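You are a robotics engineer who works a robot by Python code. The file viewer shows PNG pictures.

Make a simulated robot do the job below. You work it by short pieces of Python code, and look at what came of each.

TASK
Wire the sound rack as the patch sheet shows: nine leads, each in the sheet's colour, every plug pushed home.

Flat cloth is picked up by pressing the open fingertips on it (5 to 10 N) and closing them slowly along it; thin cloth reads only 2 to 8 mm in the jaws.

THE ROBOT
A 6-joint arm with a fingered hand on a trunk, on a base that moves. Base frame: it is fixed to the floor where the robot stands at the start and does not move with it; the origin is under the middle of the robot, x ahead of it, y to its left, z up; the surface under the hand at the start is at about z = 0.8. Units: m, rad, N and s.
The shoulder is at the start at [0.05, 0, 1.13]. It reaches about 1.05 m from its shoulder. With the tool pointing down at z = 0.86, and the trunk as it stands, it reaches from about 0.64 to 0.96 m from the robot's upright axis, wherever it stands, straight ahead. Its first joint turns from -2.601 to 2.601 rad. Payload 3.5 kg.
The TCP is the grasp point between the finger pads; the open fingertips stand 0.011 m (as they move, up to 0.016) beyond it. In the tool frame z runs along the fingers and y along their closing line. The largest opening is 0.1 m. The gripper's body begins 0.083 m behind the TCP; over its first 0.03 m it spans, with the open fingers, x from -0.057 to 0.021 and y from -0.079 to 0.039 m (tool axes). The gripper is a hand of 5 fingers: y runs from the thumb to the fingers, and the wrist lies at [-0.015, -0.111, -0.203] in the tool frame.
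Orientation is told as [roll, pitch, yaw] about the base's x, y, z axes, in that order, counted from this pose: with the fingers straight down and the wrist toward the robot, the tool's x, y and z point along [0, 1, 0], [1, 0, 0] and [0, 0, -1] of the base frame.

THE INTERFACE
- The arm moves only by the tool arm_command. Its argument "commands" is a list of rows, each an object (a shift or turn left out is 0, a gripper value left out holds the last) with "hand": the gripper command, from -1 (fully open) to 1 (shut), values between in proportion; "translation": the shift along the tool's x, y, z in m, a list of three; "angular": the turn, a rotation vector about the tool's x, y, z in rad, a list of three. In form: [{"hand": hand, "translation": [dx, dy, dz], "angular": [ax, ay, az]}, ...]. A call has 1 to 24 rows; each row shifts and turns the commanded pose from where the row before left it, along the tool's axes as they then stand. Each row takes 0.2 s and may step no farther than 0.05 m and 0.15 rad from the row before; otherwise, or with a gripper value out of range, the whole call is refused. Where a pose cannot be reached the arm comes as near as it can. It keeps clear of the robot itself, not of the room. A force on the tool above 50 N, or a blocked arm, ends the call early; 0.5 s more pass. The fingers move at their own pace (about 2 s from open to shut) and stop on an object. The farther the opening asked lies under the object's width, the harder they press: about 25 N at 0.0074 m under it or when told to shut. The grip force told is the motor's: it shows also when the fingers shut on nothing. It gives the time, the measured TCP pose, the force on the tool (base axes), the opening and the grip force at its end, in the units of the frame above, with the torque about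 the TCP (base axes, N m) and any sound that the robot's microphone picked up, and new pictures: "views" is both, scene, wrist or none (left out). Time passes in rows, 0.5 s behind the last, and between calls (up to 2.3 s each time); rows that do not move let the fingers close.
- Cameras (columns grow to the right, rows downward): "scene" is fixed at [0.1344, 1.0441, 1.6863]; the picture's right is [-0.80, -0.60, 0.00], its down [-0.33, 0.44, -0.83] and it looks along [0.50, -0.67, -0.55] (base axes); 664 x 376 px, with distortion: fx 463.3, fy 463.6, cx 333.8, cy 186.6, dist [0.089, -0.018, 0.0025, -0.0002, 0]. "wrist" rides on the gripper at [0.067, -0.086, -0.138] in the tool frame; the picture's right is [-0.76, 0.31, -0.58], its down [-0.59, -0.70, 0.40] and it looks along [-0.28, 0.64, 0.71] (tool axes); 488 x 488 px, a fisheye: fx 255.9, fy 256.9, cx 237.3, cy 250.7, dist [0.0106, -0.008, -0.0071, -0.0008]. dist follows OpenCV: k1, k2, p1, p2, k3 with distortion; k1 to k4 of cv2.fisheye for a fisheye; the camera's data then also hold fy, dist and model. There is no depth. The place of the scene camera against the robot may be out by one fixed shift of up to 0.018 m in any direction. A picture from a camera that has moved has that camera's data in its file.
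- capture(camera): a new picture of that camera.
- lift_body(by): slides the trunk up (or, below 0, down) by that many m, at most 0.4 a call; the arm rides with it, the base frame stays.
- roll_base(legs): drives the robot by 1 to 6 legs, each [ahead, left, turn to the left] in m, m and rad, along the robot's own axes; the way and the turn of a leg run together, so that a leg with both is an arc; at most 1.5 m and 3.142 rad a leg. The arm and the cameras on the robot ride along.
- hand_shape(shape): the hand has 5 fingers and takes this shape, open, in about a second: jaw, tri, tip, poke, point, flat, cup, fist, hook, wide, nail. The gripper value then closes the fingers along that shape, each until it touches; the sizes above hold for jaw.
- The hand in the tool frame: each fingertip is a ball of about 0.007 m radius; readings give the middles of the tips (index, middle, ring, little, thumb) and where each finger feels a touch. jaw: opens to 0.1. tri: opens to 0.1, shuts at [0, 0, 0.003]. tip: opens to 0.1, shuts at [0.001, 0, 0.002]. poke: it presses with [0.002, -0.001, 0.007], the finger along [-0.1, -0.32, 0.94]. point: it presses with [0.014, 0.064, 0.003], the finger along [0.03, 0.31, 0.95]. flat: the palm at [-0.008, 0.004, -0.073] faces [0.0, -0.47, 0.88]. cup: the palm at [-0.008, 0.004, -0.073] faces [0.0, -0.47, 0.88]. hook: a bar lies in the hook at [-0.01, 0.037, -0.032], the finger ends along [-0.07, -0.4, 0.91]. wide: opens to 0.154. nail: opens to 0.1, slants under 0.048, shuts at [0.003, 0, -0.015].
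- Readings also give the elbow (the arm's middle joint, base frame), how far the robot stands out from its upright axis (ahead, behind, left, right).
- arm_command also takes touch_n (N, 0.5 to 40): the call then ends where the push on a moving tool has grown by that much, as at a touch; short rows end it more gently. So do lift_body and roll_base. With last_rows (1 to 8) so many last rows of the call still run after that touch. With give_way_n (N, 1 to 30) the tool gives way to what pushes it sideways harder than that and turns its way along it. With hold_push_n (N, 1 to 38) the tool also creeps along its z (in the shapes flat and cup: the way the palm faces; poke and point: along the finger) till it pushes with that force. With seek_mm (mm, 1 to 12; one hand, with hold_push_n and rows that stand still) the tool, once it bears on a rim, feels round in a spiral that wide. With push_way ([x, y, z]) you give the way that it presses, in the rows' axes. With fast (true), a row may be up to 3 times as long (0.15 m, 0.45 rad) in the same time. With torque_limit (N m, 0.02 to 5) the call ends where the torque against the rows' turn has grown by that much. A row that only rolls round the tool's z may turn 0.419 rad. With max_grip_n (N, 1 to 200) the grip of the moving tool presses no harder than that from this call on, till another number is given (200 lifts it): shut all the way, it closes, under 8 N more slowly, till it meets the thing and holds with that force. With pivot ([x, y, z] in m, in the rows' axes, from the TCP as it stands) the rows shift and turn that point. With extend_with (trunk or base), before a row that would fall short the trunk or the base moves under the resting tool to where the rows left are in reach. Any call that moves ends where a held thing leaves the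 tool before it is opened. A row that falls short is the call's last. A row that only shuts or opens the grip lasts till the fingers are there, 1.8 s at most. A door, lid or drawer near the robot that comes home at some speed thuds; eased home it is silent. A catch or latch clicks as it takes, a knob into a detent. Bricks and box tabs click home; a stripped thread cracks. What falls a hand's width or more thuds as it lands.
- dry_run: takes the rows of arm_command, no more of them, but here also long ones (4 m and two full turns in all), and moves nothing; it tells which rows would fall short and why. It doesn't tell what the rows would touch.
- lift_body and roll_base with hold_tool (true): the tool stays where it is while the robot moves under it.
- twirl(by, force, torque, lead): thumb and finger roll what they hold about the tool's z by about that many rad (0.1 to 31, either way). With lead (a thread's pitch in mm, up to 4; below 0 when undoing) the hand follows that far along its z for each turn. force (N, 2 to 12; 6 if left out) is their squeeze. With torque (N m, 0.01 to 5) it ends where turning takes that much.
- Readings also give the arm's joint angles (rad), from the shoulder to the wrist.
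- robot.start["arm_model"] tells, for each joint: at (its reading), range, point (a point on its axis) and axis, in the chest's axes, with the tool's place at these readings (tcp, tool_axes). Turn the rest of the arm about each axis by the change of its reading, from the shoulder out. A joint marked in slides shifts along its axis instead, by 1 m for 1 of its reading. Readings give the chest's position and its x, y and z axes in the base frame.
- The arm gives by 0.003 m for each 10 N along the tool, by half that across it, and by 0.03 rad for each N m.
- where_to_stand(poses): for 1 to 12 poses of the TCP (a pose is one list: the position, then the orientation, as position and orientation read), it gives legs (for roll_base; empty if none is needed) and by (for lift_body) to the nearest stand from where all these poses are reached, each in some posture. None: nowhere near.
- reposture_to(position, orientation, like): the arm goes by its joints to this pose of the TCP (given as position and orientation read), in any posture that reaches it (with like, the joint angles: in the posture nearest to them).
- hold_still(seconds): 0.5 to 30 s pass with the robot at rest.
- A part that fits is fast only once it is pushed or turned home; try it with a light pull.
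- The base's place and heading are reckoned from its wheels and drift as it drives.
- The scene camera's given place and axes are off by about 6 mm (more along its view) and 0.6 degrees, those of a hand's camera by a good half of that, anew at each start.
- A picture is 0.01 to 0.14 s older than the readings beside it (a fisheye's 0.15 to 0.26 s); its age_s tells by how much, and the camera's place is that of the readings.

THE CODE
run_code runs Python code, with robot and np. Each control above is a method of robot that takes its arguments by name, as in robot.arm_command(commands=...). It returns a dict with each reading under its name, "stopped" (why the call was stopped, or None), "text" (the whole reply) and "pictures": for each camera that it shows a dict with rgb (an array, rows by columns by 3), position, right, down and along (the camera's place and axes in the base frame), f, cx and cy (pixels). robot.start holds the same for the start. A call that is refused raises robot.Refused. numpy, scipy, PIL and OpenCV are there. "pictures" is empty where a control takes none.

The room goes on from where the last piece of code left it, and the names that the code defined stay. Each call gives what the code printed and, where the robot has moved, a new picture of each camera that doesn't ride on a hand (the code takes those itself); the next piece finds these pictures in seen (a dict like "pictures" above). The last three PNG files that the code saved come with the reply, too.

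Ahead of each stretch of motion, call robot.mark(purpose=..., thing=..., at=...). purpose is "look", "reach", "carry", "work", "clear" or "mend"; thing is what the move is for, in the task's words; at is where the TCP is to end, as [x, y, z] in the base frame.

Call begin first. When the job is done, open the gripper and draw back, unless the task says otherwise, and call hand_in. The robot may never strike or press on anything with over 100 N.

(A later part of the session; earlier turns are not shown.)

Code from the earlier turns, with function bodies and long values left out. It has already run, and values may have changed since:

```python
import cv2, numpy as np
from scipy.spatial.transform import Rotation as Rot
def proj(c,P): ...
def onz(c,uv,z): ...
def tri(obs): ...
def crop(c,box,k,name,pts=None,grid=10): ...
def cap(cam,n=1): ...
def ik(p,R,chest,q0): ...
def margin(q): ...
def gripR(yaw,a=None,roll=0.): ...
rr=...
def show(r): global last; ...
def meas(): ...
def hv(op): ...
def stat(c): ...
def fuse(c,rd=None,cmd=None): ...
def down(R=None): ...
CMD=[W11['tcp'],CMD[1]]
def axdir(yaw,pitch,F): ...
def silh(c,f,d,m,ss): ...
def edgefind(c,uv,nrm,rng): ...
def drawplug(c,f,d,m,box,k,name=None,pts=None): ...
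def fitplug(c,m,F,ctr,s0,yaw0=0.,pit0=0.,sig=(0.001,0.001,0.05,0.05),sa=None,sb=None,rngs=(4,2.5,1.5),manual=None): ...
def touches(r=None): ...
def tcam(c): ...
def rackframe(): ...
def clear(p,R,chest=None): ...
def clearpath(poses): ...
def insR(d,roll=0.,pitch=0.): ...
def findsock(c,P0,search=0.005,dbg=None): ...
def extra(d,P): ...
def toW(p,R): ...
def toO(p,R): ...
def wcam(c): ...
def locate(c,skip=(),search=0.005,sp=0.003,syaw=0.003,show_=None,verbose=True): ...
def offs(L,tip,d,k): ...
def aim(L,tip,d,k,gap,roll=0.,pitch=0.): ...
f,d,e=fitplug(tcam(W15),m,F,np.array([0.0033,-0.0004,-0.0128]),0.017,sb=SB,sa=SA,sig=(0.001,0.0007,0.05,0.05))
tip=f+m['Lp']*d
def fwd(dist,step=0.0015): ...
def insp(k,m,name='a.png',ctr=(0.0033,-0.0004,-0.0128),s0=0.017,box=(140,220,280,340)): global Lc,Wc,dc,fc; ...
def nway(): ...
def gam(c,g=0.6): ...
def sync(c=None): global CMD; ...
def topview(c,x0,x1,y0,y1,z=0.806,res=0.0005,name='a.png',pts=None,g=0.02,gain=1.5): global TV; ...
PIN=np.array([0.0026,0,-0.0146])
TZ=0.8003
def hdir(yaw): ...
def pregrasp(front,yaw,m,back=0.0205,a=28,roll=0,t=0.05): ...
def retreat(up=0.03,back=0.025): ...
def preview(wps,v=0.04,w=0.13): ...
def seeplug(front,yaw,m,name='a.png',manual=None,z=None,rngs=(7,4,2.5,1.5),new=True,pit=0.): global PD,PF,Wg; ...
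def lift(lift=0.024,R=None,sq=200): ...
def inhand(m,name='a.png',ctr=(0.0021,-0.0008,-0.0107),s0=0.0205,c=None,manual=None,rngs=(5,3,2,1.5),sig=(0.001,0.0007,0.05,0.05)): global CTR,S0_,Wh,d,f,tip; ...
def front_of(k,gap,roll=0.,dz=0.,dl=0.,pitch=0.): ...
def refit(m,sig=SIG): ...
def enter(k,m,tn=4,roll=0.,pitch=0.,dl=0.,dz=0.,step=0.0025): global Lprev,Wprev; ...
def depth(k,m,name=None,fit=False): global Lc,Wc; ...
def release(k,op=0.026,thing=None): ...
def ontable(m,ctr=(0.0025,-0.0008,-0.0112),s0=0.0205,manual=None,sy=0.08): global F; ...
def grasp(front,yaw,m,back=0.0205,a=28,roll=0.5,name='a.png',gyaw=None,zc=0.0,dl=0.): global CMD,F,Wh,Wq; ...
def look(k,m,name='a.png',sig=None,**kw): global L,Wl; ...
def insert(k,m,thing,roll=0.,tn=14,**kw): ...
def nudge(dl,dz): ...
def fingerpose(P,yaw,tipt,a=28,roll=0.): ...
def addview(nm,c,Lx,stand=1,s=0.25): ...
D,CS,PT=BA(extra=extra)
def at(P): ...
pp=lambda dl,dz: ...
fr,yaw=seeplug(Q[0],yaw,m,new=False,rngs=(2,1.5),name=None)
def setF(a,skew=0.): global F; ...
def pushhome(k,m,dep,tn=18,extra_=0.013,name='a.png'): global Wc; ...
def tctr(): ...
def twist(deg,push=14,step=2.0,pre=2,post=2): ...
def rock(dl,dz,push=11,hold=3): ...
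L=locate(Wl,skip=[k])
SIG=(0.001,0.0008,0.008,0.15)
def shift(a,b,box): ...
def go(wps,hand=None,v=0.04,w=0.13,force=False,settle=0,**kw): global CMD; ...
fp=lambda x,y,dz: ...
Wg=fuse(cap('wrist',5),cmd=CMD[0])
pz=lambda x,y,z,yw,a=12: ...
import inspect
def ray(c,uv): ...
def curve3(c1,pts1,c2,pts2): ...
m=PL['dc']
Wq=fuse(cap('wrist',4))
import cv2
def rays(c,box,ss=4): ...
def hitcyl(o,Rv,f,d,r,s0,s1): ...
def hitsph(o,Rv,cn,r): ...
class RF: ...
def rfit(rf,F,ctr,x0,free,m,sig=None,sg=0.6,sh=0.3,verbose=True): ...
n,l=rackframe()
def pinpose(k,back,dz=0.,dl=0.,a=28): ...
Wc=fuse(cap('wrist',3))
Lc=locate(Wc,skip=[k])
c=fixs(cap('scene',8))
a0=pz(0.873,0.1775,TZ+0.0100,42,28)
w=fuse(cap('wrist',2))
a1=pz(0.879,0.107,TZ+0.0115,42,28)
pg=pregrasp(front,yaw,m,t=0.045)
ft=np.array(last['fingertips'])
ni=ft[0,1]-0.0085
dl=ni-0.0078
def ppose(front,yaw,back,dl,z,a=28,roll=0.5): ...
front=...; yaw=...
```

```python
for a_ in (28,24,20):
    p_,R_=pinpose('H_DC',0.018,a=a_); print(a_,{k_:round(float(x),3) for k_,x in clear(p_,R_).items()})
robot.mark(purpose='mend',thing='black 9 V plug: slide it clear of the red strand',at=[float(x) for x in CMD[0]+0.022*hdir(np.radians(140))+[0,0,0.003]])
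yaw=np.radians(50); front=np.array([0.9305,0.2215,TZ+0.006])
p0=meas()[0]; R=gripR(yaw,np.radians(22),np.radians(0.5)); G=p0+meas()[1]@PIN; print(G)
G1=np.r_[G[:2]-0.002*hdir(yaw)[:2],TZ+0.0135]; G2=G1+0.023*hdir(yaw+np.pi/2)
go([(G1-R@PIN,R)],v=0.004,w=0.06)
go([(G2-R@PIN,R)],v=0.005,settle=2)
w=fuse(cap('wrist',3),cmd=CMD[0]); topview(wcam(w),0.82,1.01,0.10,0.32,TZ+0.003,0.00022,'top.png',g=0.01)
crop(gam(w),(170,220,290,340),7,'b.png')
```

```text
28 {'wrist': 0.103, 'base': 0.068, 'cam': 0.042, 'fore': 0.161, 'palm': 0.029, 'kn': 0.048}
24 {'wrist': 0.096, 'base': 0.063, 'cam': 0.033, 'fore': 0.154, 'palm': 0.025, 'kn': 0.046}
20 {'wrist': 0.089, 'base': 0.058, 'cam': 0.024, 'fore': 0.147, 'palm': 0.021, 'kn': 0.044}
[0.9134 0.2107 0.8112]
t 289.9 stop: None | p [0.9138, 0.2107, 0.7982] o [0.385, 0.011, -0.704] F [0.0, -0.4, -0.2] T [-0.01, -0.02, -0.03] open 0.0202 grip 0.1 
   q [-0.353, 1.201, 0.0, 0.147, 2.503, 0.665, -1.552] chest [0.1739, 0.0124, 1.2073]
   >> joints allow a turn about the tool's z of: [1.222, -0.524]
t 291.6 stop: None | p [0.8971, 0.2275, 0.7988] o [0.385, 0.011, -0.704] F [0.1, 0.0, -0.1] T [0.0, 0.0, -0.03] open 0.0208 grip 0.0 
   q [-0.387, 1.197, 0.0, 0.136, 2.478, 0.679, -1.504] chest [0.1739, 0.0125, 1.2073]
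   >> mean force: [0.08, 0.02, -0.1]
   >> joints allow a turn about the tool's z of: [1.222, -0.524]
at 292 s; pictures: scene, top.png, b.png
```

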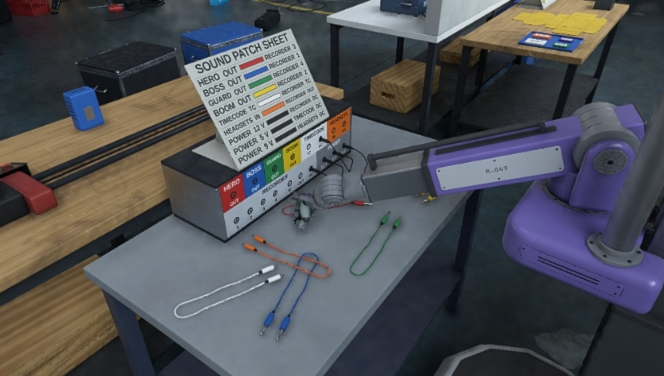

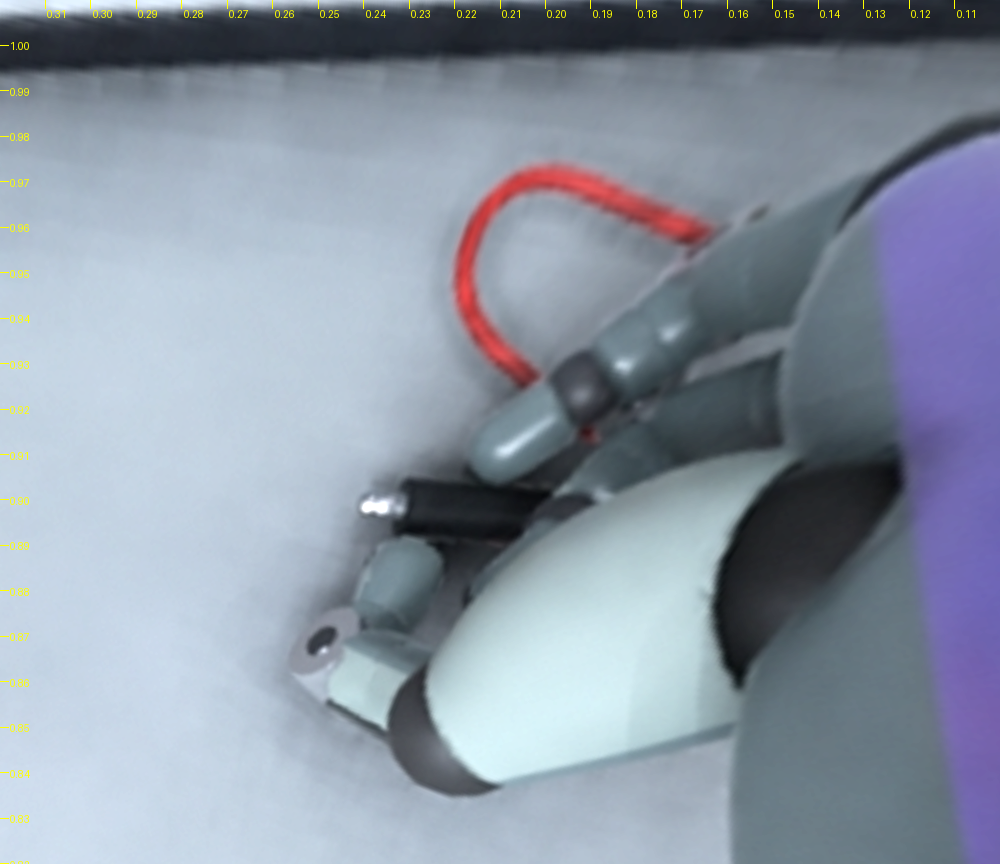

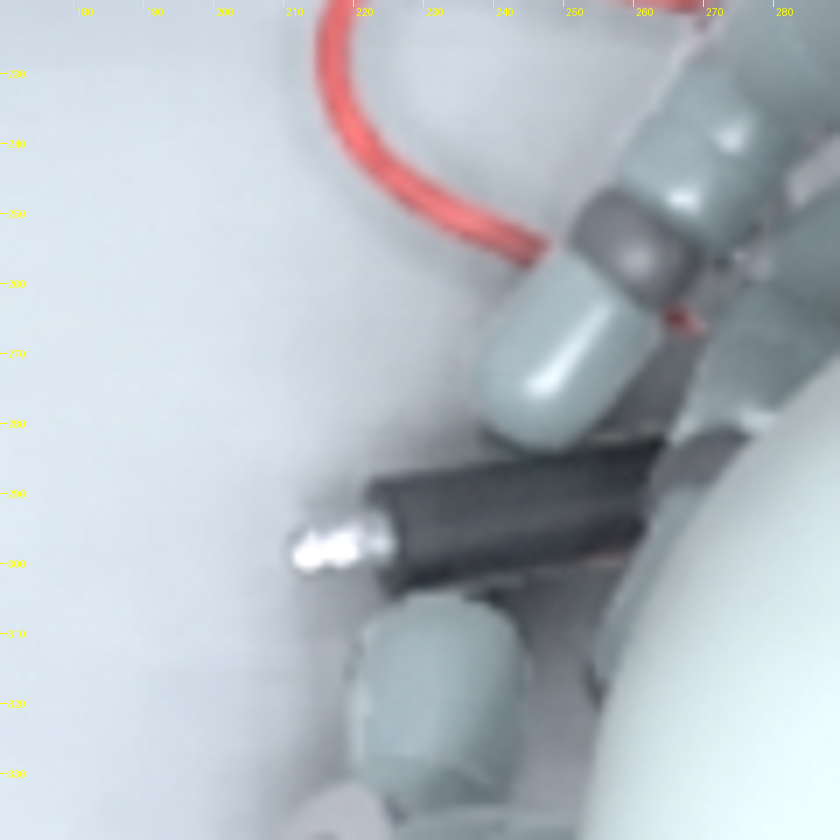

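```python
Wg=w; cw=wcam(w)
tipP=np.array(onz(cw,(211,299.3),TZ+0.006)).ravel(); fr=np.array(onz(cw,(223.5,296.5),TZ+0.006)).ravel(); rr=np.array(onz(cw,(260,290),TZ+0.006)).ravel()
print(tipP,fr,rr,np.degrees(np.arctan2(*(fr-rr)[[1,0]])))
front=fr; yaw=np.arctan2(*(fr-rr)[[1,0]])
for a_ in (16,22,28,34):
  for yw in (60,66,72,78,85):
    q=np.array(last['joint angles'])
    for t in np.linspace(50,yw,6):
        p_,R_=ppose(front,np.radians(t),0.0205,0,TZ+0.009,a=a_); q=ik(p_,R_,last['chest position'],q)
    print(a_,yw,q.round(2),margin(q).min().round(3))
```

```text
Traceback (most recent call last):
  File "code115", line 2, in <module>
    tipP=np.array(onz(cw,(211,299.3),TZ+0.006)).ravel(); fr=np.array(onz(cw,(223.5,296.5),TZ+0.006)).ravel(); rr=np.array(onz(cw,(260,290),TZ+0.006)).ravel()
                  ~~~^^^^^^^^^^^^^^^^^^^^^^^^^
  File "code100", line 5, in rays
    x0,y0,x1,y1=box; u=(np.arange((x1-x0)*ss)+0.5)/ss-0.5+x0; v=(np.arange((y1-y0)*ss)+0.5)/ss-0.5+y0
    ^^^^^^^^^^^
ValueError: not enough values to unpack (expected 4, got 2)
at 292 s; pictures: none, as the robot has not moved
```

```python
raysbox=rays
_src=inspect.getsource(RF.__init__)
def rays(c,uv,ss=None):
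    if ss is not None: return raysbox(c,uv,ss)
    uv=np.atleast_2d(np.array(uv,float)); K=np.array([[c['f'],0,c['cx']],[0,c.get('fy',c['f']),c['cy']],[0,0,1.]])
    if c.get('model')=='fisheye': nn=cv2.fisheye.undistortPoints(uv.reshape(-1,1,2),K,np.array(c['dist'],float)[:4]).reshape(-1,2)
    else: nn=cv2.undistortPoints(uv.reshape(-1,1,2),K,np.array(c['dist'],float)).reshape(-1,2)
    r=nn[:,:1]*np.array(c['right'])+nn[:,1:]*np.array(c['down'])+np.array(c['along']); return r/np.linalg.norm(r,axis=1,keepdims=True)
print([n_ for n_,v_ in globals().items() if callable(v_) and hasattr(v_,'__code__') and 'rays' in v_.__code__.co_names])
P_=onz(cw,(211,299.3),TZ+0.006); print(P_,proj(cw,np.atleast_2d(P_)))
P_=onz(c,(300,200),TZ+0.006); print(P_,proj(c,np.atleast_2d(P_)))
print(tri([(c,proj(c,[[0.9,0.2,0.81]])[0]),(cw,proj(cw,[[0.9,0.2,0.81]])[0])]))
tipP=np.array(onz(cw,(211,299.3),TZ+0.006)).ravel(); fr=np.array(onz(cw,(223.5,296.5),TZ+0.006)).ravel(); rr=np.array(onz(cw,(260,290),TZ+0.006)).ravel()
print(tipP,fr,rr,np.degrees(np.arctan2(*(fr-rr)[[1,0]])))
front=fr; yaw=np.arctan2(*(fr-rr)[[1,0]])
for a_ in (16,22,28,34):
  for yw in (60,66,72,78,85):
    q=np.array(last['joint angles'])
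    for t in np.linspace(50,yw,6):
        p_,R_=ppose(front,np.radians(t),0.0205,0,TZ+0.009,a=a_); q=ik(p_,R_,last['chest position'],q)
    print(a_,yw,q.round(2),margin(q).min().round(3))
```

```text
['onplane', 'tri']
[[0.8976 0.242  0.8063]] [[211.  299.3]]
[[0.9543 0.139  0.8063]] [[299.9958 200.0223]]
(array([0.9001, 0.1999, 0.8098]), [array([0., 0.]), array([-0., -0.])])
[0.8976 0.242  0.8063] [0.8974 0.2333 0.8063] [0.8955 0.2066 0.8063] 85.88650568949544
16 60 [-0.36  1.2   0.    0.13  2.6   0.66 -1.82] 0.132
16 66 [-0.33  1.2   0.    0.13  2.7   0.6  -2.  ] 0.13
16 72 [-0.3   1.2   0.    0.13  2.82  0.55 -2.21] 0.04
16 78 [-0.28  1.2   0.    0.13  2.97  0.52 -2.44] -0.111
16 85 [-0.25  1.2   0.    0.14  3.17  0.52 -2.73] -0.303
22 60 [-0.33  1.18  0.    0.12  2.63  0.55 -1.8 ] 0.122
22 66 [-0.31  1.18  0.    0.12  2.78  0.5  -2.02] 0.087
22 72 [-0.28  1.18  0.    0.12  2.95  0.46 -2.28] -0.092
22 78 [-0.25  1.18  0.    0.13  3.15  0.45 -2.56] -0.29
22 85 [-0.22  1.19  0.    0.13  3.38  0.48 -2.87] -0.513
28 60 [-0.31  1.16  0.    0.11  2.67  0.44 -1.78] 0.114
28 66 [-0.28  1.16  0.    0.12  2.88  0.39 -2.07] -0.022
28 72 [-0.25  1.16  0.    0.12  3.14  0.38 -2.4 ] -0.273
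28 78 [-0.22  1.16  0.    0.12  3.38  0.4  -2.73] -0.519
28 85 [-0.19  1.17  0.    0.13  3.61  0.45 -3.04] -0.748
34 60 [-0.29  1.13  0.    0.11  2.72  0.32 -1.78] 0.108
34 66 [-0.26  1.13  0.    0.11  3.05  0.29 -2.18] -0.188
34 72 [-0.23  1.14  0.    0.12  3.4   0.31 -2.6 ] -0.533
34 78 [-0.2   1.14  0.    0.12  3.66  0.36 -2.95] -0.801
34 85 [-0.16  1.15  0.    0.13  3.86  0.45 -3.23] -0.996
at 292 s; pictures: none, as the robot has not moved
```

```python
gy=np.radians(67)
G=front-0.0205*hdir(yaw); R=gripR(gy,np.radians(21),np.radians(0.5))
robot.mark(purpose='reach',thing='free plug of the black 9 V lead',at=[float(x) for x in np.r_[G[:2],TZ+0.009]-R@PIN])
wps=[(np.r_[G[:2],TZ+0.0135]-R@PIN,R)]
preview(wps,0.005,0.07); go(wps,v=0.005,w=0.07,settle=2)
w=fuse(cap('wrist',3),cmd=CMD[0]); cw=wcam(w)
front,yaw=seeplug(front,yaw,m,'a.png',rngs=(3,2,1.5))
crop(gam(w),(170,220,290,340),7,'b.png')
```

```text
rows 6 margins [2.1887 0.5302 0.1267 0.0622 1.3478 0.9252] jump 0.13 q [-0.2987  1.1936  0.      0.1267  2.8002  0.5139 -2.0768] {'wrist': 0.188, 'base': 0.153, 'cam': 0.153, 'fore': 0.244, 'palm': 0.095, 'kn': 0.077}
t 293.3 stop: None | p [0.8991, 0.2173, 0.7976] o [0.37, 0.011, -0.409] F [0.3, 0.4, 0.0] T [-0.02, 0.02, -0.01] open 0.0208 grip 0.0 
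   q [-0.302, 1.192, 0.0, 0.127, 2.798, 0.513, -2.066] chest [0.1739, 0.0123, 1.2073]
   >> mean force: [0.0, 0.1, -0.18]
   >> joints allow a turn about the tool's z of: [1.222, 0.0]
fit: front 13.4 mm ahead, off left/up -0.9 -0.1 mm, yaw 0.4 pitch 0.0 deg, rms 0.43 px
front [0.8981 0.2316 0.8061] yaw 86.3 box 166 255
at 293 s; pictures: scene, a.png, b.png
```

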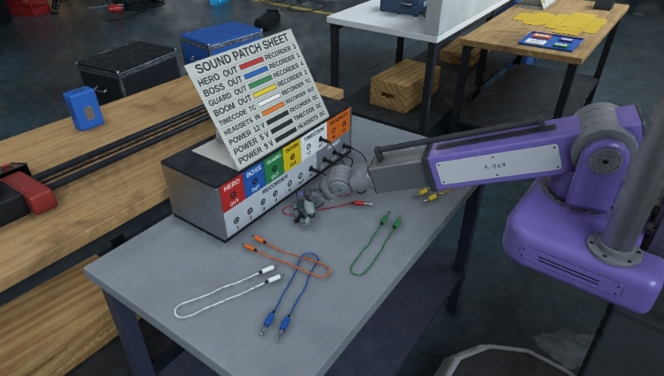

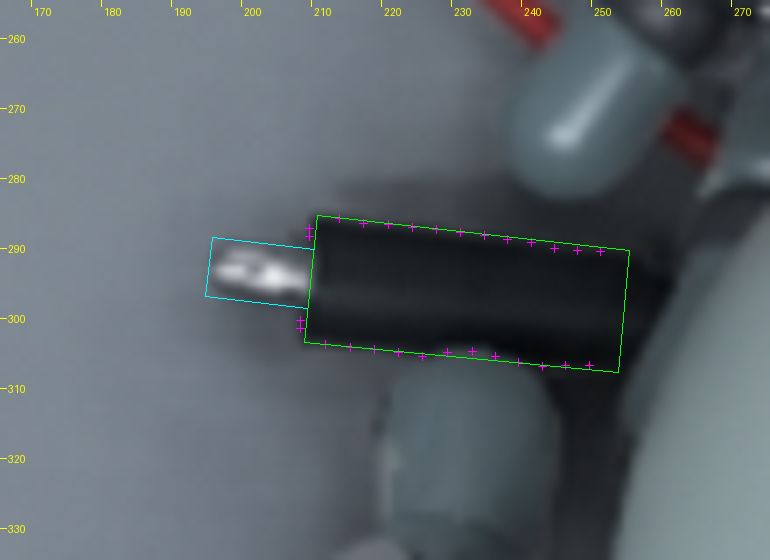

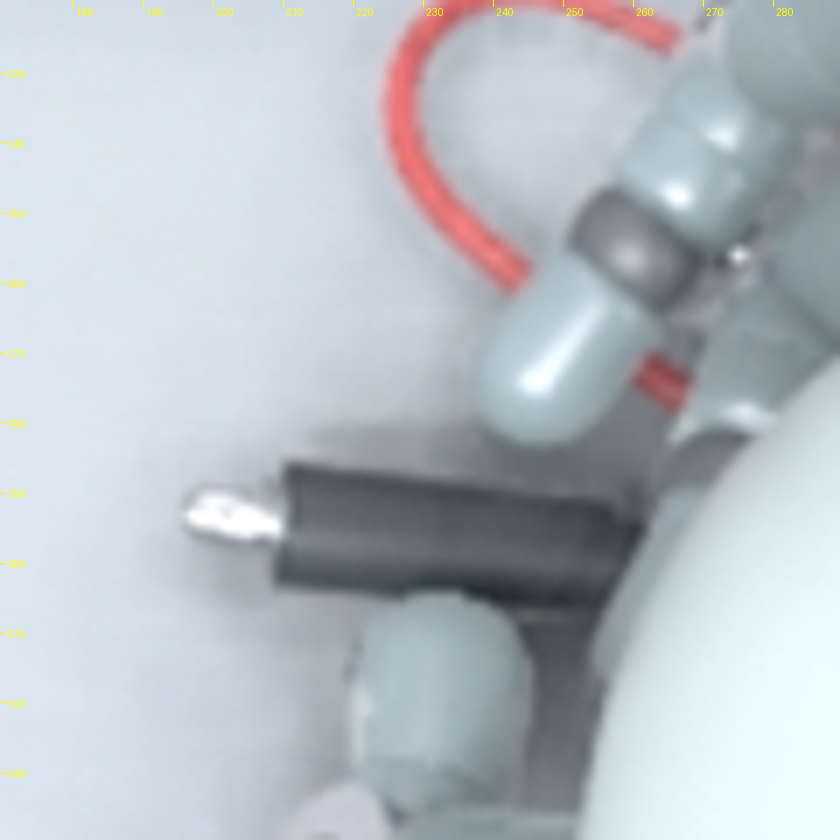

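```python
ok=grasp(front,yaw,m,back=0.021,a=21,gyaw=gy,dl=0.0005)
if ok:
    F0=toW(Wq['tcp'],Wq['R'])[1].T@Rot.from_euler('z',gy).as_matrix(); F=F0@Rot.from_euler('z',np.radians(8)).as_matrix()
    ontable(m,tctr(),sy=0.2); drawplug(gam(tcam(Wq)),f,d,m,(165,250,285,335),7,'a.png')
    print(np.degrees(np.arctan2(*(F0.T@d)[[1,0]])))
```

```text
t 293.9 stop: None | p [0.8989, 0.2134, 0.7945] o [0.371, 0.009, -0.409] F [0.4, -0.2, 0.3] T [0.05, -0.01, 0.03] open 0.0208 grip 0.0 
   q [-0.297, 1.187, 0.0, 0.127, 2.8, 0.506, -2.068] chest [0.1739, 0.0123, 1.2074]
   >> touch: [[-0.0016, 0.0161, -0.0079], -, -, -, -]
   >> joints allow a turn about the tool's z of: [1.222, 0.0]
t 296.3 stop: None | p [0.8969, 0.2121, 0.7932] o [0.371, 0.009, -0.409] F [-0.7, 0.0, 3.3] T [-0.01, 0.02, 0.03] open 0.0067 grip 4.8 
   q [-0.297, 1.185, 0.0, 0.127, 2.798, 0.503, -2.068] chest [0.1735, 0.0122, 1.2074]
   >> mean force: [-0.07, -0.27, 1.8]
   >> touch: [[0.0028, 0.0064, -0.0143], -, -, -, [0.0062, -0.0069, -0.011]]
   >> joints allow a turn about the tool's z of: [1.222, 0.0]
pinch height [0.8082 0.808 ]
fit: front 19.9 mm ahead, off left/up 0.8 -0.2 mm, yaw -1.3 pitch -0.0 deg, rms 0.10 px
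6.704900585061555
at 296 s; pictures: scene, a.png
```

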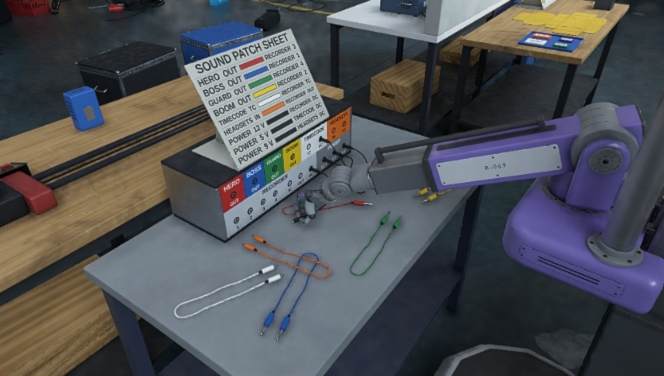

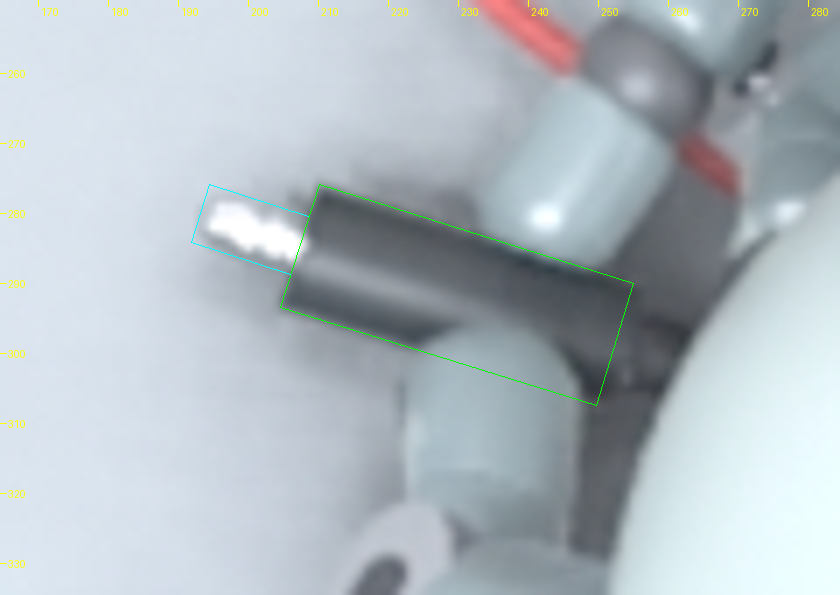

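```python
k='H_DC'
robot.mark(purpose='carry',thing='black 9 V lead to HEADSETS DC',at=[float(x) for x in front_of(k,0.012)[0]])
R=gripR(np.radians(55),np.radians(21))
if lift(0.035,R=R,sq=200):
    go([(CMD[0],CMD[1])],settle=1) if False else None
    Wh=fuse(cap('wrist',6),cmd=CMD[0])
    inhand(m,'a.png',tctr(),0.020,sig=SIG,c=Wh)
print(last['fingertips'])
crop(gam(Wh),(185,255,275,325),11,'b.png')
```

```text
t 297.8 stop: None | p [0.8973, 0.2132, 0.8275] o [0.363, 0.005, -0.604] F [-0.2, -0.5, -0.8] T [-0.03, 0.0, -0.01] open 0.0065 grip 4.6 
   q [-0.349, 1.239, 0.0, 0.12, 2.587, 0.658, -1.723] chest [0.1739, 0.0124, 1.2073]
   >> touch: [[0.0028, 0.0066, -0.0138], -, -, -, [0.0055, -0.006, -0.0121]]
   >> joints allow a turn about the tool's z of: [1.222, -0.349]
t 298.5 stop: None | p [0.8974, 0.2131, 0.8273] o [0.361, 0.003, -0.603] F [0.1, 0.2, -0.6] T [0.02, 0.01, 0.04] open 0.0042 grip 24.7 
   q [-0.349, 1.239, 0.0, 0.12, 2.587, 0.658, -1.724] chest [0.1739, 0.0124, 1.2073]
   >> mean force: [0.26, -0.13, -0.02]
   >> touch: [[0.0032, 0.0056, -0.0145], -, -, -, [0.0038, -0.007, -0.0117]]
   >> joints allow a turn about the tool's z of: [1.222, -0.349]
fit: front 19.8 mm ahead, off left/up 1.1 -0.7 mm, yaw -0.1 pitch 14.1 deg, rms 0.20 px
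[[0.0038, 0.008, -0.0176], [-0.0078, -0.0143, -0.0469], [-0.0229, -0.0196, -0.054], [-0.0324, -0.017, -0.0607], [0.0036, -0.0107, -0.0154]]
at 299 s; pictures: scene, a.png, b.png
```

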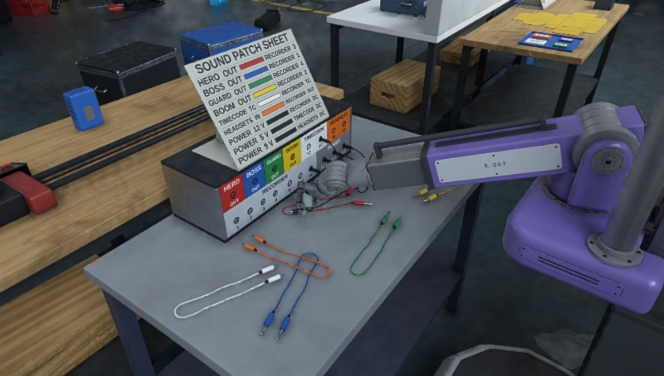

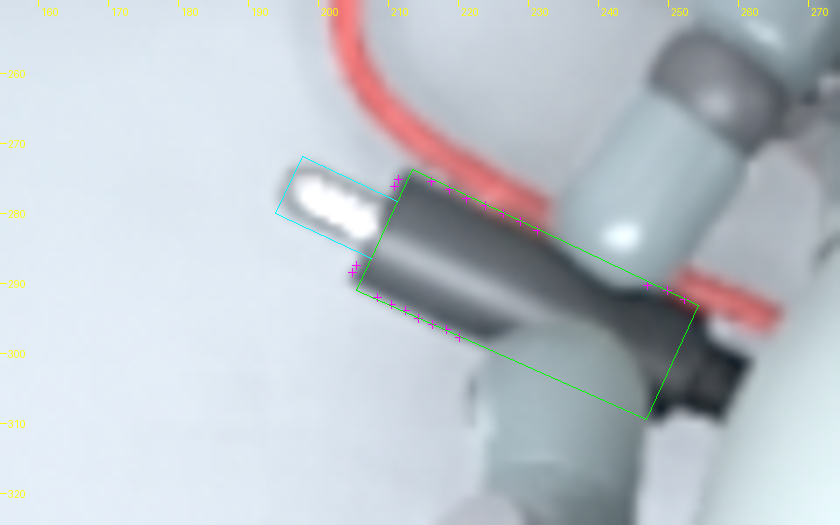

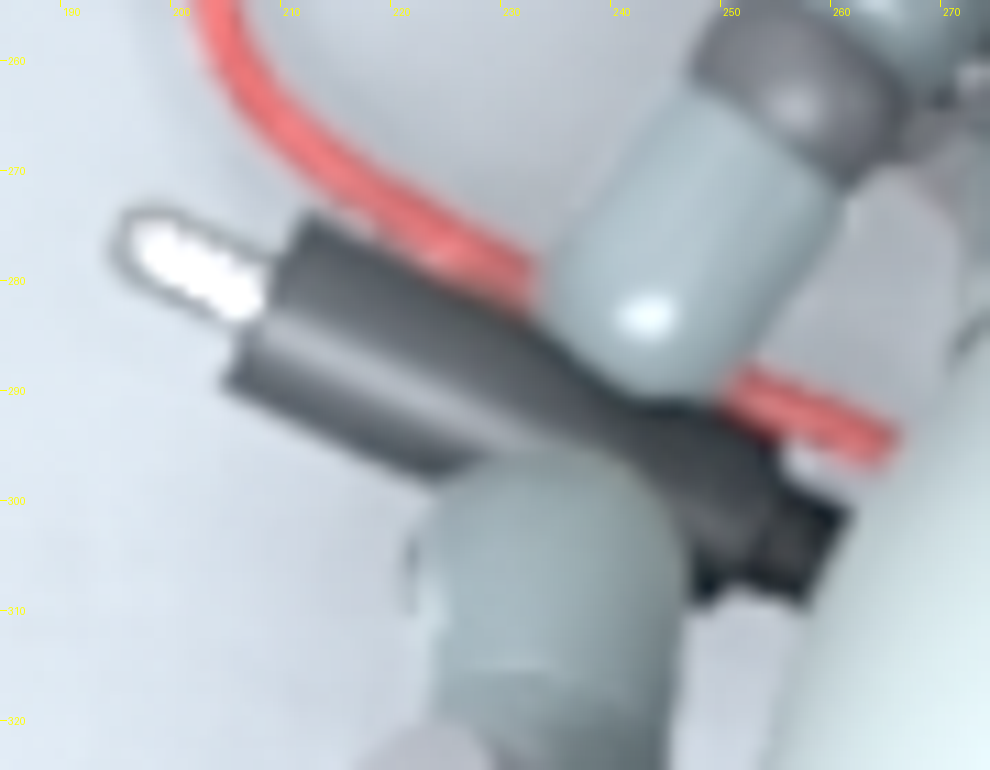

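```python
def tipyaw(F0,ft=None):
    ft=np.array(last['fingertips']) if ft is None else ft; v=F0.T@(ft[4]-ft[0]); return np.arctan2(-v[0],v[1])
print('tip yaw',np.degrees(tipyaw(F0)))
ctr0=np.array([0.0035,-0.0015,-0.0125])
ex=[[(231,280),(236,262),(262,262),(255,286),(250,292),(240,294),(233,288)],[(219,304),(222,297),(228,292),(238,292),(246,296),(250,304),(249,330),(219,330)],[(258,290),(280,280),(280,330),(254,330),(257,305)]]
rf=RF(tcam(Wh),m,f,d,excl=ex,ss=4)
x0,y0,x1,y1=rf.box; I3=Wh['rgb'][y0:y1,x0:x1].astype(float)
from scipy.ndimage import binary_dilation
rf.valid&=~binary_dilation((I3[...,0]-I3[...,1])>22,iterations=1)
X,U_=rfit(rf,F0,ctr0,[0.020,0.0,0,-0.0,0.05],[0,1,2,3,4,6,7,8,9],dict(m,r=0.00577,L=0.031),sig={1:0.0007,2:0.001,6:0.0005},sg=1.0,sh=0.8); rf.showfit(*U_,'b.png',6)
```

```text
tip yaw -2.249050474042269
s 19.2 left -0.5 up -1.9 yaw -2.6±0.6 pitch -1.1±1.0 r 5.77 L 31.41 sg 0.79 sh -0.22 Lp 10.11 rp 2.75 rms 10.72
at 299 s; pictures: b.png
```

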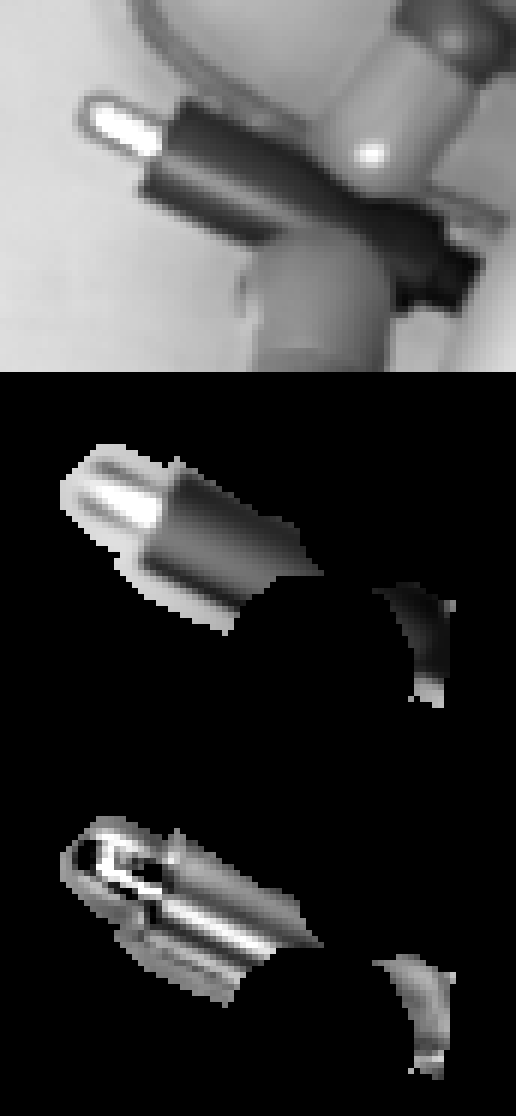

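```python
F=F0@Rot.from_euler('z',np.radians(-2.2)).as_matrix()
inhand(m,None,(0.0035,-0.001,-0.0113),0.020,c=Wh,sig=(0.0008,0.0008,0.008,0.15))
fo=front_of(k,0.05,dz=0.01)
wps=[(np.array([0.875,0.14,0.92]),gripR(np.radians(30),np.radians(21))),(np.array([0.86,-0.03,0.955]),gripR(np.radians(8),np.radians(21))),(np.array([0.885,-0.15,0.95]),fo[1]),front_of(k,0.035),front_of(k,0.012)]
preview(wps,0.028)
go(wps,v=0.028,settle=2)
e=look(k,m); print(np.degrees(tipyaw(F0)))
```

```text
fit: front 18.7 mm ahead, off left/up 0.4 -0.3 mm, yaw 0.0 pitch -0.3 deg, rms 0.13 px
rows 20 margins [2.219  0.5906 0.0629 0.3085 0.8555 1.341 ] jump 0.09 q [ 0.1241  1.425   0.      0.186   2.4718  1.0437 -1.3992] {'wrist': 0.117, 'base': 0.085, 'cam': 0.053, 'fore': 0.175, 'palm': 0.048, 'kn': 0.068}
t 303.3 stop: None | p [0.9759, -0.1751, 0.9276] o [0.374, 0.002, -1.502] F [0.1, 0.3, -0.9] T [0.0, -0.01, 0.03] open 0.0036 grip 11.2 
   q [0.124, 1.428, 0.0, 0.188, 2.477, 1.042, -1.408] chest [0.1742, 0.0116, 1.2074]
   >> mean force: [0.34, 0.2, -0.26]
   >> touch: [[0.0033, 0.0066, -0.0121], -, -, -, [0.0018, -0.0042, -0.0095]]
   >> joints allow a turn about the tool's z of: [1.047, -0.873]
   off by [ 0.0037 -0.0005 -0.0001]
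locate ['H_IN', 'H_DC'] shift mm [ 0.5  0.3 -0.3] rot deg [-0.   -0.    0.07] max res px 0.08
fit: front 19.0 mm ahead, off left/up -0.3 0.0 mm, yaw -0.0 pitch 3.1 deg, rms 0.11 px
pin vs H_DC: gap 6.7 left -1.3 up 1.7 mm; axis yaw 0.4 pitch 3.3 deg
2.5280608298562814
at 304 s; pictures: scene, a.png
```

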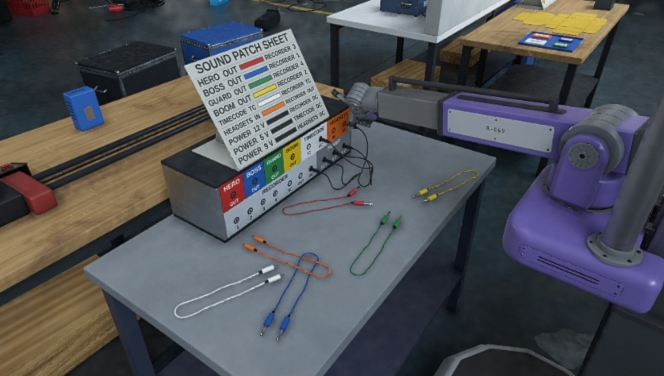

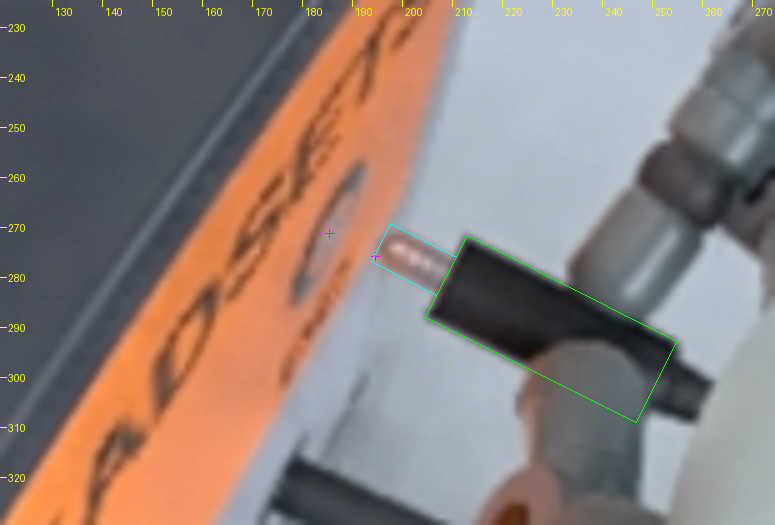

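```python
print(last['fingertips'])
Wl2=fuse(cap('wrist',6),cmd=CMD[0])
ex=[[(231,278),(236,262),(262,262),(255,284),(249,291),(240,289),(233,285)],[(220,304),(223,295),(229,290),(238,289),(246,293),(250,302),(249,330),(219,330)],[(258,290),(280,280),(280,330),(254,330),(257,305)],[(170,250),(204,250),(195,275),(185,300),(170,300)]]
rf=RF(tcam(Wl2),m,f,d,excl=ex,ss=4)
ctr0=np.array([0.003,0.0005,-0.0113])
X,U_=rfit(rf,F0,ctr0,[0.019,0.0,0,-0.0,0.05],[0,1,2,3,4,6,7,8],dict(m,r=0.00577,L=0.031,Lp=0.0098),sig={1:0.0007,2:0.001,6:0.0005},sg=1.0,sh=0.8); rf.showfit(*U_,'b.png',6)
```

```text
[[0.0039, 0.0115, -0.0142], [-0.0079, -0.0161, -0.0501], [-0.0235, -0.0189, -0.0565], [-0.0327, -0.0165, -0.0635], [0.0034, -0.0105, -0.016]]
s 19.5 left 1.2 up 0.4 yaw -1.1±0.1 pitch 4.2±0.1 r 5.77 L 30.94 sg 1.04 sh 0.93 Lp 9.80 rp 2.75 rms 4.52
at 304 s; pictures: b.png
```

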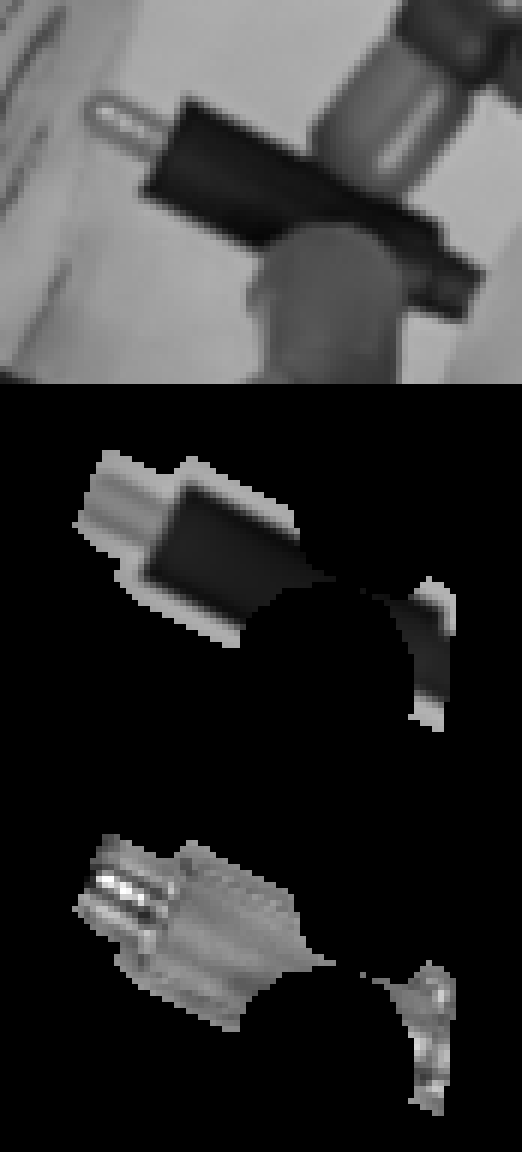

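```python
robot.mark(purpose='work',thing='black 9 V lead into HEADSETS DC',at=[float(x) for x in front_of(k,-0.0095)[0]])
F=F0@Rot.from_euler('z',np.radians(-1.2)).as_matrix(); CTR=np.array([0.003,-0.0007,-0.0114])
inhand(m,None,CTR,0.0195,c=Wl2,sig=SIG)
a=aim(L,tip,d,k,0.006)
go([a],hand=1.0,v=0.004,w=0.04,settle=3)
e=look(k,m); print(last['fingertips'])
```

```text
fit: front 19.6 mm ahead, off left/up -0.1 -0.1 mm, yaw -0.0 pitch 4.6 deg, rms 0.10 px
t 305.1 stop: None | p [0.973, -0.1721, 0.9269] o [0.287, -0.003, -1.522] F [0.5, 0.2, -0.5] T [0.0, 0.02, -0.02] open 0.0036 grip 11.3 
   q [0.112, 1.438, 0.0, 0.202, 2.478, 1.138, -1.44] chest [0.1743, 0.0117, 1.2074]
   >> mean force: [0.14, 0.1, -0.03]
   >> touch: [[0.0034, 0.0069, -0.0123], -, -, -, [0.0007, -0.0057, -0.0087]]
   >> joints allow a turn about the tool's z of: [1.222, -0.873]
locate ['H_IN'] shift mm [ 0.2  1.  -0. ] rot deg [ 0. -0.  0.] max res px 0.0
fit: front 19.5 mm ahead, off left/up 0.5 -0.3 mm, yaw -0.0 pitch -1.9 deg, rms 0.12 px
pin vs H_DC: gap 8.3 left 2.3 up -4.0 mm; axis yaw 0.0 pitch -6.6 deg
[[0.0039, 0.0115, -0.0142], [-0.0079, -0.0161, -0.0501], [-0.0235, -0.0189, -0.0565], [-0.0327, -0.0165, -0.0635], [0.0021, -0.0097, -0.016]]
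at 305 s; pictures: scene, a.png
```

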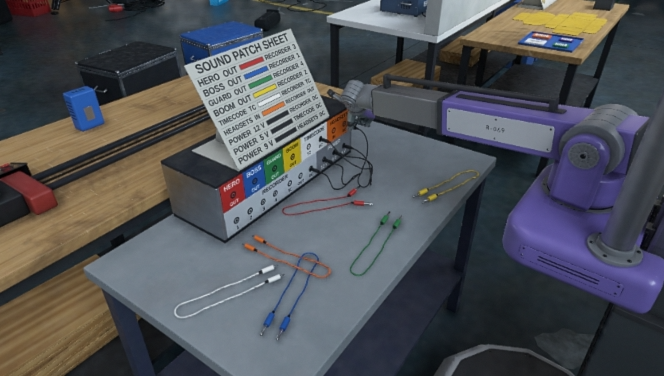

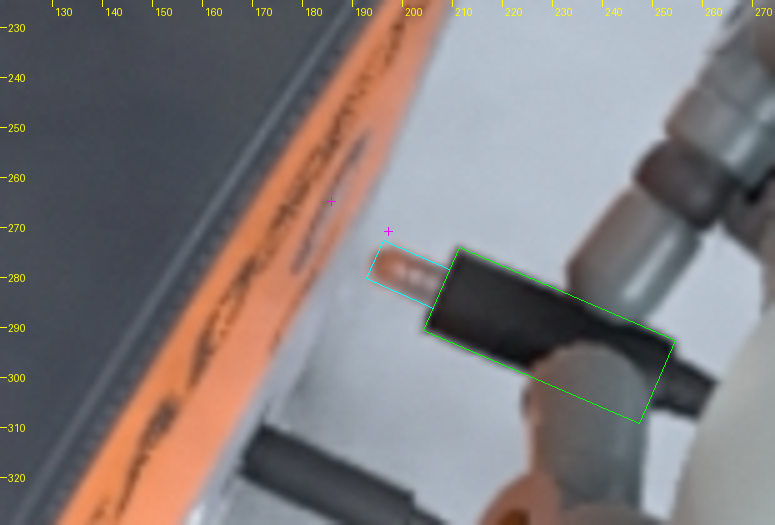

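```python
Wl2=fuse(cap('wrist',6),cmd=CMD[0])
ex[3]=[(170,250),(204,250),(193,275),(185,300),(170,300)]
rf=RF(tcam(Wl2),m,f,d,excl=ex,ss=4)
X,U_=rfit(rf,F0,ctr0,[0.0195,0.001,0,0.02,0.03],[0,1,2,3,4,6,7,8],dict(m,r=0.00577,L=0.031,Lp=0.0098),sig={1:0.0007,2:0.001,6:0.0005},sg=1.0,sh=0.8); rf.showfit(*U_,'b.png',6)
print(np.degrees(tipyaw(F0)))
```

```text
s 19.6 left 1.1 up -0.9 yaw 2.2±0.3 pitch 2.6±0.5 r 5.77 L 30.87 sg 1.01 sh 0.81 Lp 9.80 rp 2.75 rms 3.60
5.891498984265604
at 305 s; pictures: b.png
```

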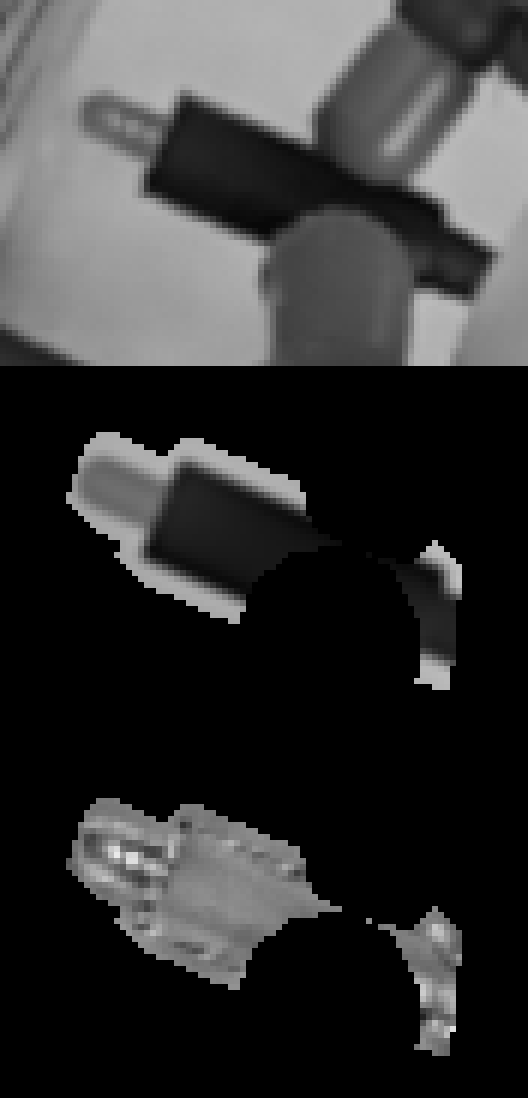

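```python
F=F0@Rot.from_euler('z',np.radians(2.2)).as_matrix(); CTR=np.array([0.003,-0.0007,-0.0108])
inhand(m,None,CTR,0.0195,c=Wl2,sig=SIG); offs(L,tip,d,k)
dep=enter(k,m)
crop(gam(Wc),(175,250,275,330),9,'a.png',proj(Lc,[PT[k],PT[k]-0.005*n,PT[k]-0.0355*n]))
```

```text
fit: front 19.5 mm ahead, off left/up 0.1 -0.2 mm, yaw -0.0 pitch 3.7 deg, rms 0.14 px
pin vs H_DC: gap 8.0 left 3.7 up -1.7 mm; axis yaw 3.4 pitch -1.1 deg
t 307.0 stop: stopped in row 7: the force on the tool changed by as much as was asked; the commanded pose now lies on the row's line, as far along as the tool got | p [0.9846, -0.1722, 0.9282] o [0.312, -0.003, -1.584] F [-0.6, 1.0, 0.3] T [-0.02, -0.03, 0.0] open 0.0028 grip 19.2 
   q [0.105, 1.44, 0.0, 0.216, 2.461, 1.162, -1.372] chest [0.1742, 0.0118, 1.2074]
   >> touch: [[0.0007, 0.0054, -0.0106], -, -, -, [0.0006, -0.0048, -0.0085]]
   >> joints allow a turn about the tool's z of: [1.047, -1.047]
   >> stopped in row 7: the force on the tool changed by as much as was asked; the commanded pose now lies on the row's line, as far along as the tool got
no sockets
pin vs H_DC: gap -4.3 left -0.3 up 0.7 mm; axis yaw -0.0 pitch 0.2 deg
at 307 s; pictures: scene, a.png
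```

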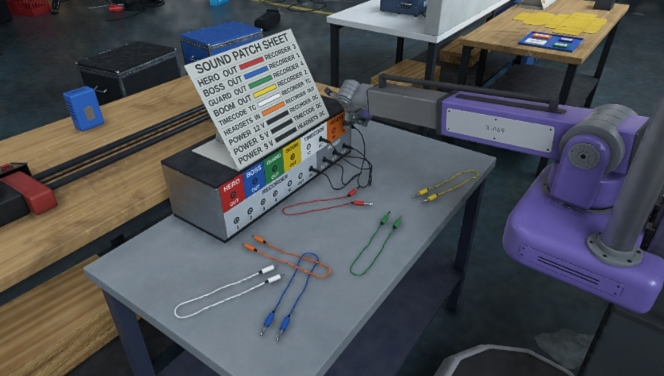

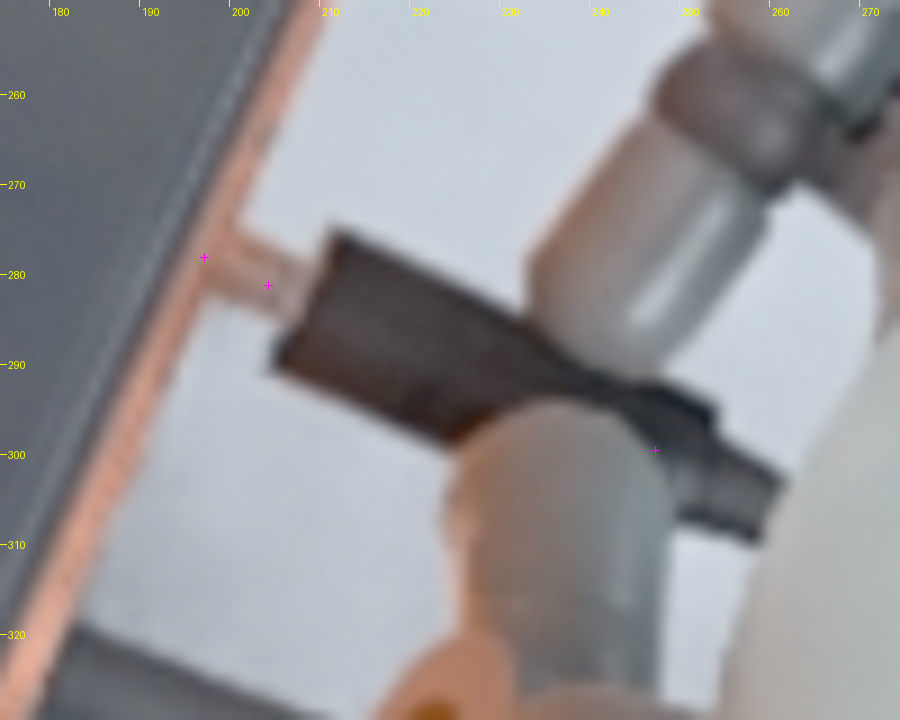

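```python
def pushrows(dist,step=0.0018,dl=0.,dz=0.):
    n,l=rackframe(); N=int(np.ceil(dist/step)); v=meas()[1].T@(toO(PT['H_DC']+dist*n+dl*l+[0,0,dz],np.eye(3))[0]-toO(PT['H_DC'],np.eye(3))[0])/N
    return [{'translation':[float(x) for x in v]} for _ in range(N)]
r=show(robot.arm_command(commands=[{'hand':1.0}]+pushrows(0.0195,dl=-0.0015,dz=0.0005),touch_n=18,max_grip_n=200))
Wc=fuse(cap('wrist',3)); Lc=locate(Wc,skip=[k])
crop(gam(Wc),(175,250,275,330),9,'a.png',proj(Lc,[PT[k],PT[k]-0.005*n,PT[k]-0.0305*n]))
```

```text
t 309.9 stop: stopped in row 12: the force on the tool changed by as much as was asked; the commanded pose now lies on the row's line, as far along as the tool got | p [0.9952, -0.1738, 0.9295] o [0.314, -0.003, -1.584] F [-4.7, 3.1, 1.9] T [-0.03, -0.07, 0.07] open 0.0023 grip 25.2 
   q [0.105, 1.443, 0.0, 0.225, 2.461, 1.164, -1.372] chest [0.1747, 0.0121, 1.2077]
   >> touch: [[0.0012, 0.0066, -0.0088], -, -, -, [0.0037, -0.0053, -0.0082]]
   >> joints allow a turn about the tool's z of: [1.047, -1.047]
   >> stopped in row 12: the force on the tool changed by as much as was asked; the commanded pose now lies on the row's line, as far along as the tool got
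no sockets
at 310 s; pictures: scene, a.png
```

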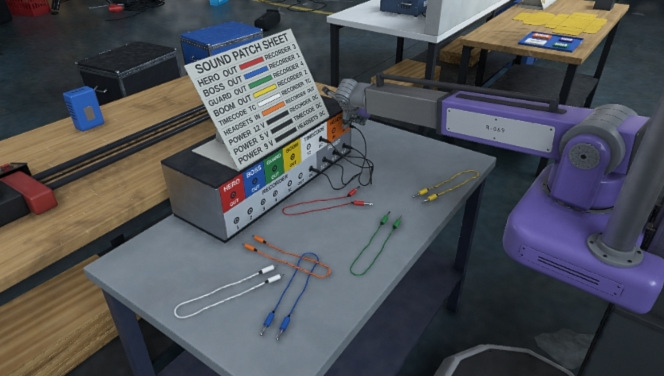

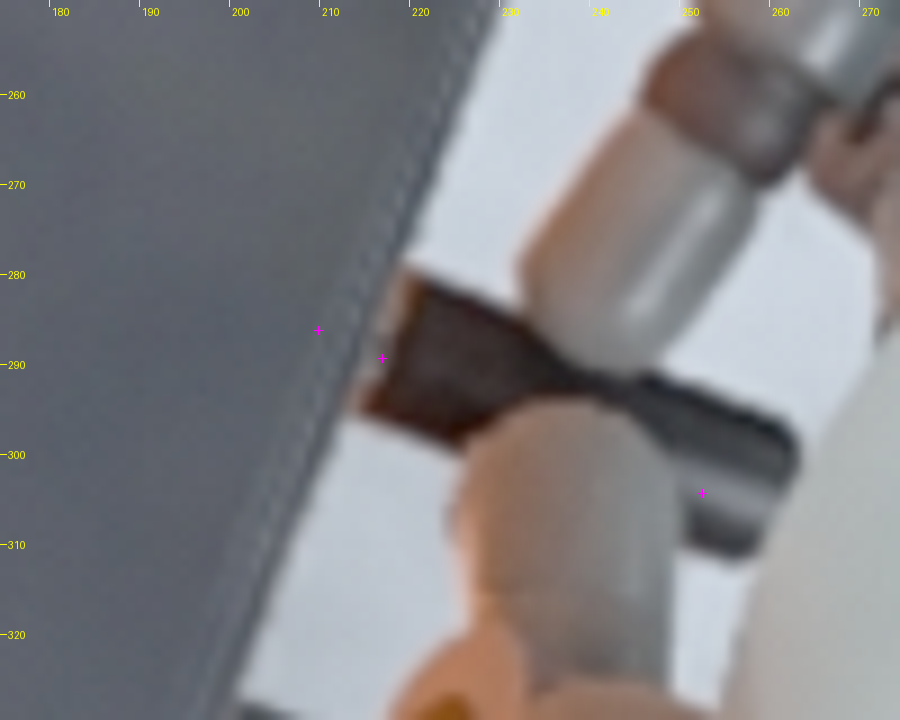

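```python
robot.mark(purpose='work',thing='black 9 V lead into HEADSETS DC: new hold behind the plug',at=[float(x) for x in pinpose(k,0.0415,a=21)[0]])
show(robot.arm_command(commands=fwd(-0.0012,0.01)+[{'hand':hv(0.013)}])); sync()
go([pinpose(k,0.0425,dz=-0.001,a=21)],v=0.007,settle=2)
Wc=fuse(cap('wrist',4),cmd=CMD[0]); Lc=locate(Wc,skip=[k])
crop(gam(Wc),(165,240,275,330),9,'a.png',proj(Lc,[PT[k],PT[k]-0.005*n,PT[k]-0.0355*n,PT[k]-0.0455*n]))
print(Lc['tcp']+Lc['R']@PIN-PT[k])
```

```text
t 311.5 stop: None | p [0.9941, -0.1759, 0.9287] o [0.309, -0.003, -1.584] F [0.0, 0.4, 0.6] T [0.0, -0.03, 0.0] open 0.0144 grip 0.0 
   q [0.106, 1.442, 0.0, 0.225, 2.461, 1.164, -1.374] chest [0.1745, 0.0127, 1.2076]
   >> joints allow a turn about the tool's z of: [1.047, -1.047]
t 313.1 stop: None | p [0.9723, -0.1709, 0.924] o [0.364, 0.001, -1.543] F [1.0, -0.7, -0.5] T [0.0, -0.02, -0.05] open 0.0135 grip 0.1 
   q [0.112, 1.422, 0.0, 0.188, 2.463, 1.077, -1.363] chest [0.1744, 0.0128, 1.2076]
   >> mean force: [0.13, 0.21, -0.28]
   >> joints allow a turn about the tool's z of: [1.047, -0.873]
locate ['H_IN'] shift mm [ 0.1  1.6 -0.1] rot deg [ 0.01 -0.    0.  ] max res px 0.0
[-0.0421  0.0016 -0.0012]
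at 313 s; pictures: scene, a.png
```

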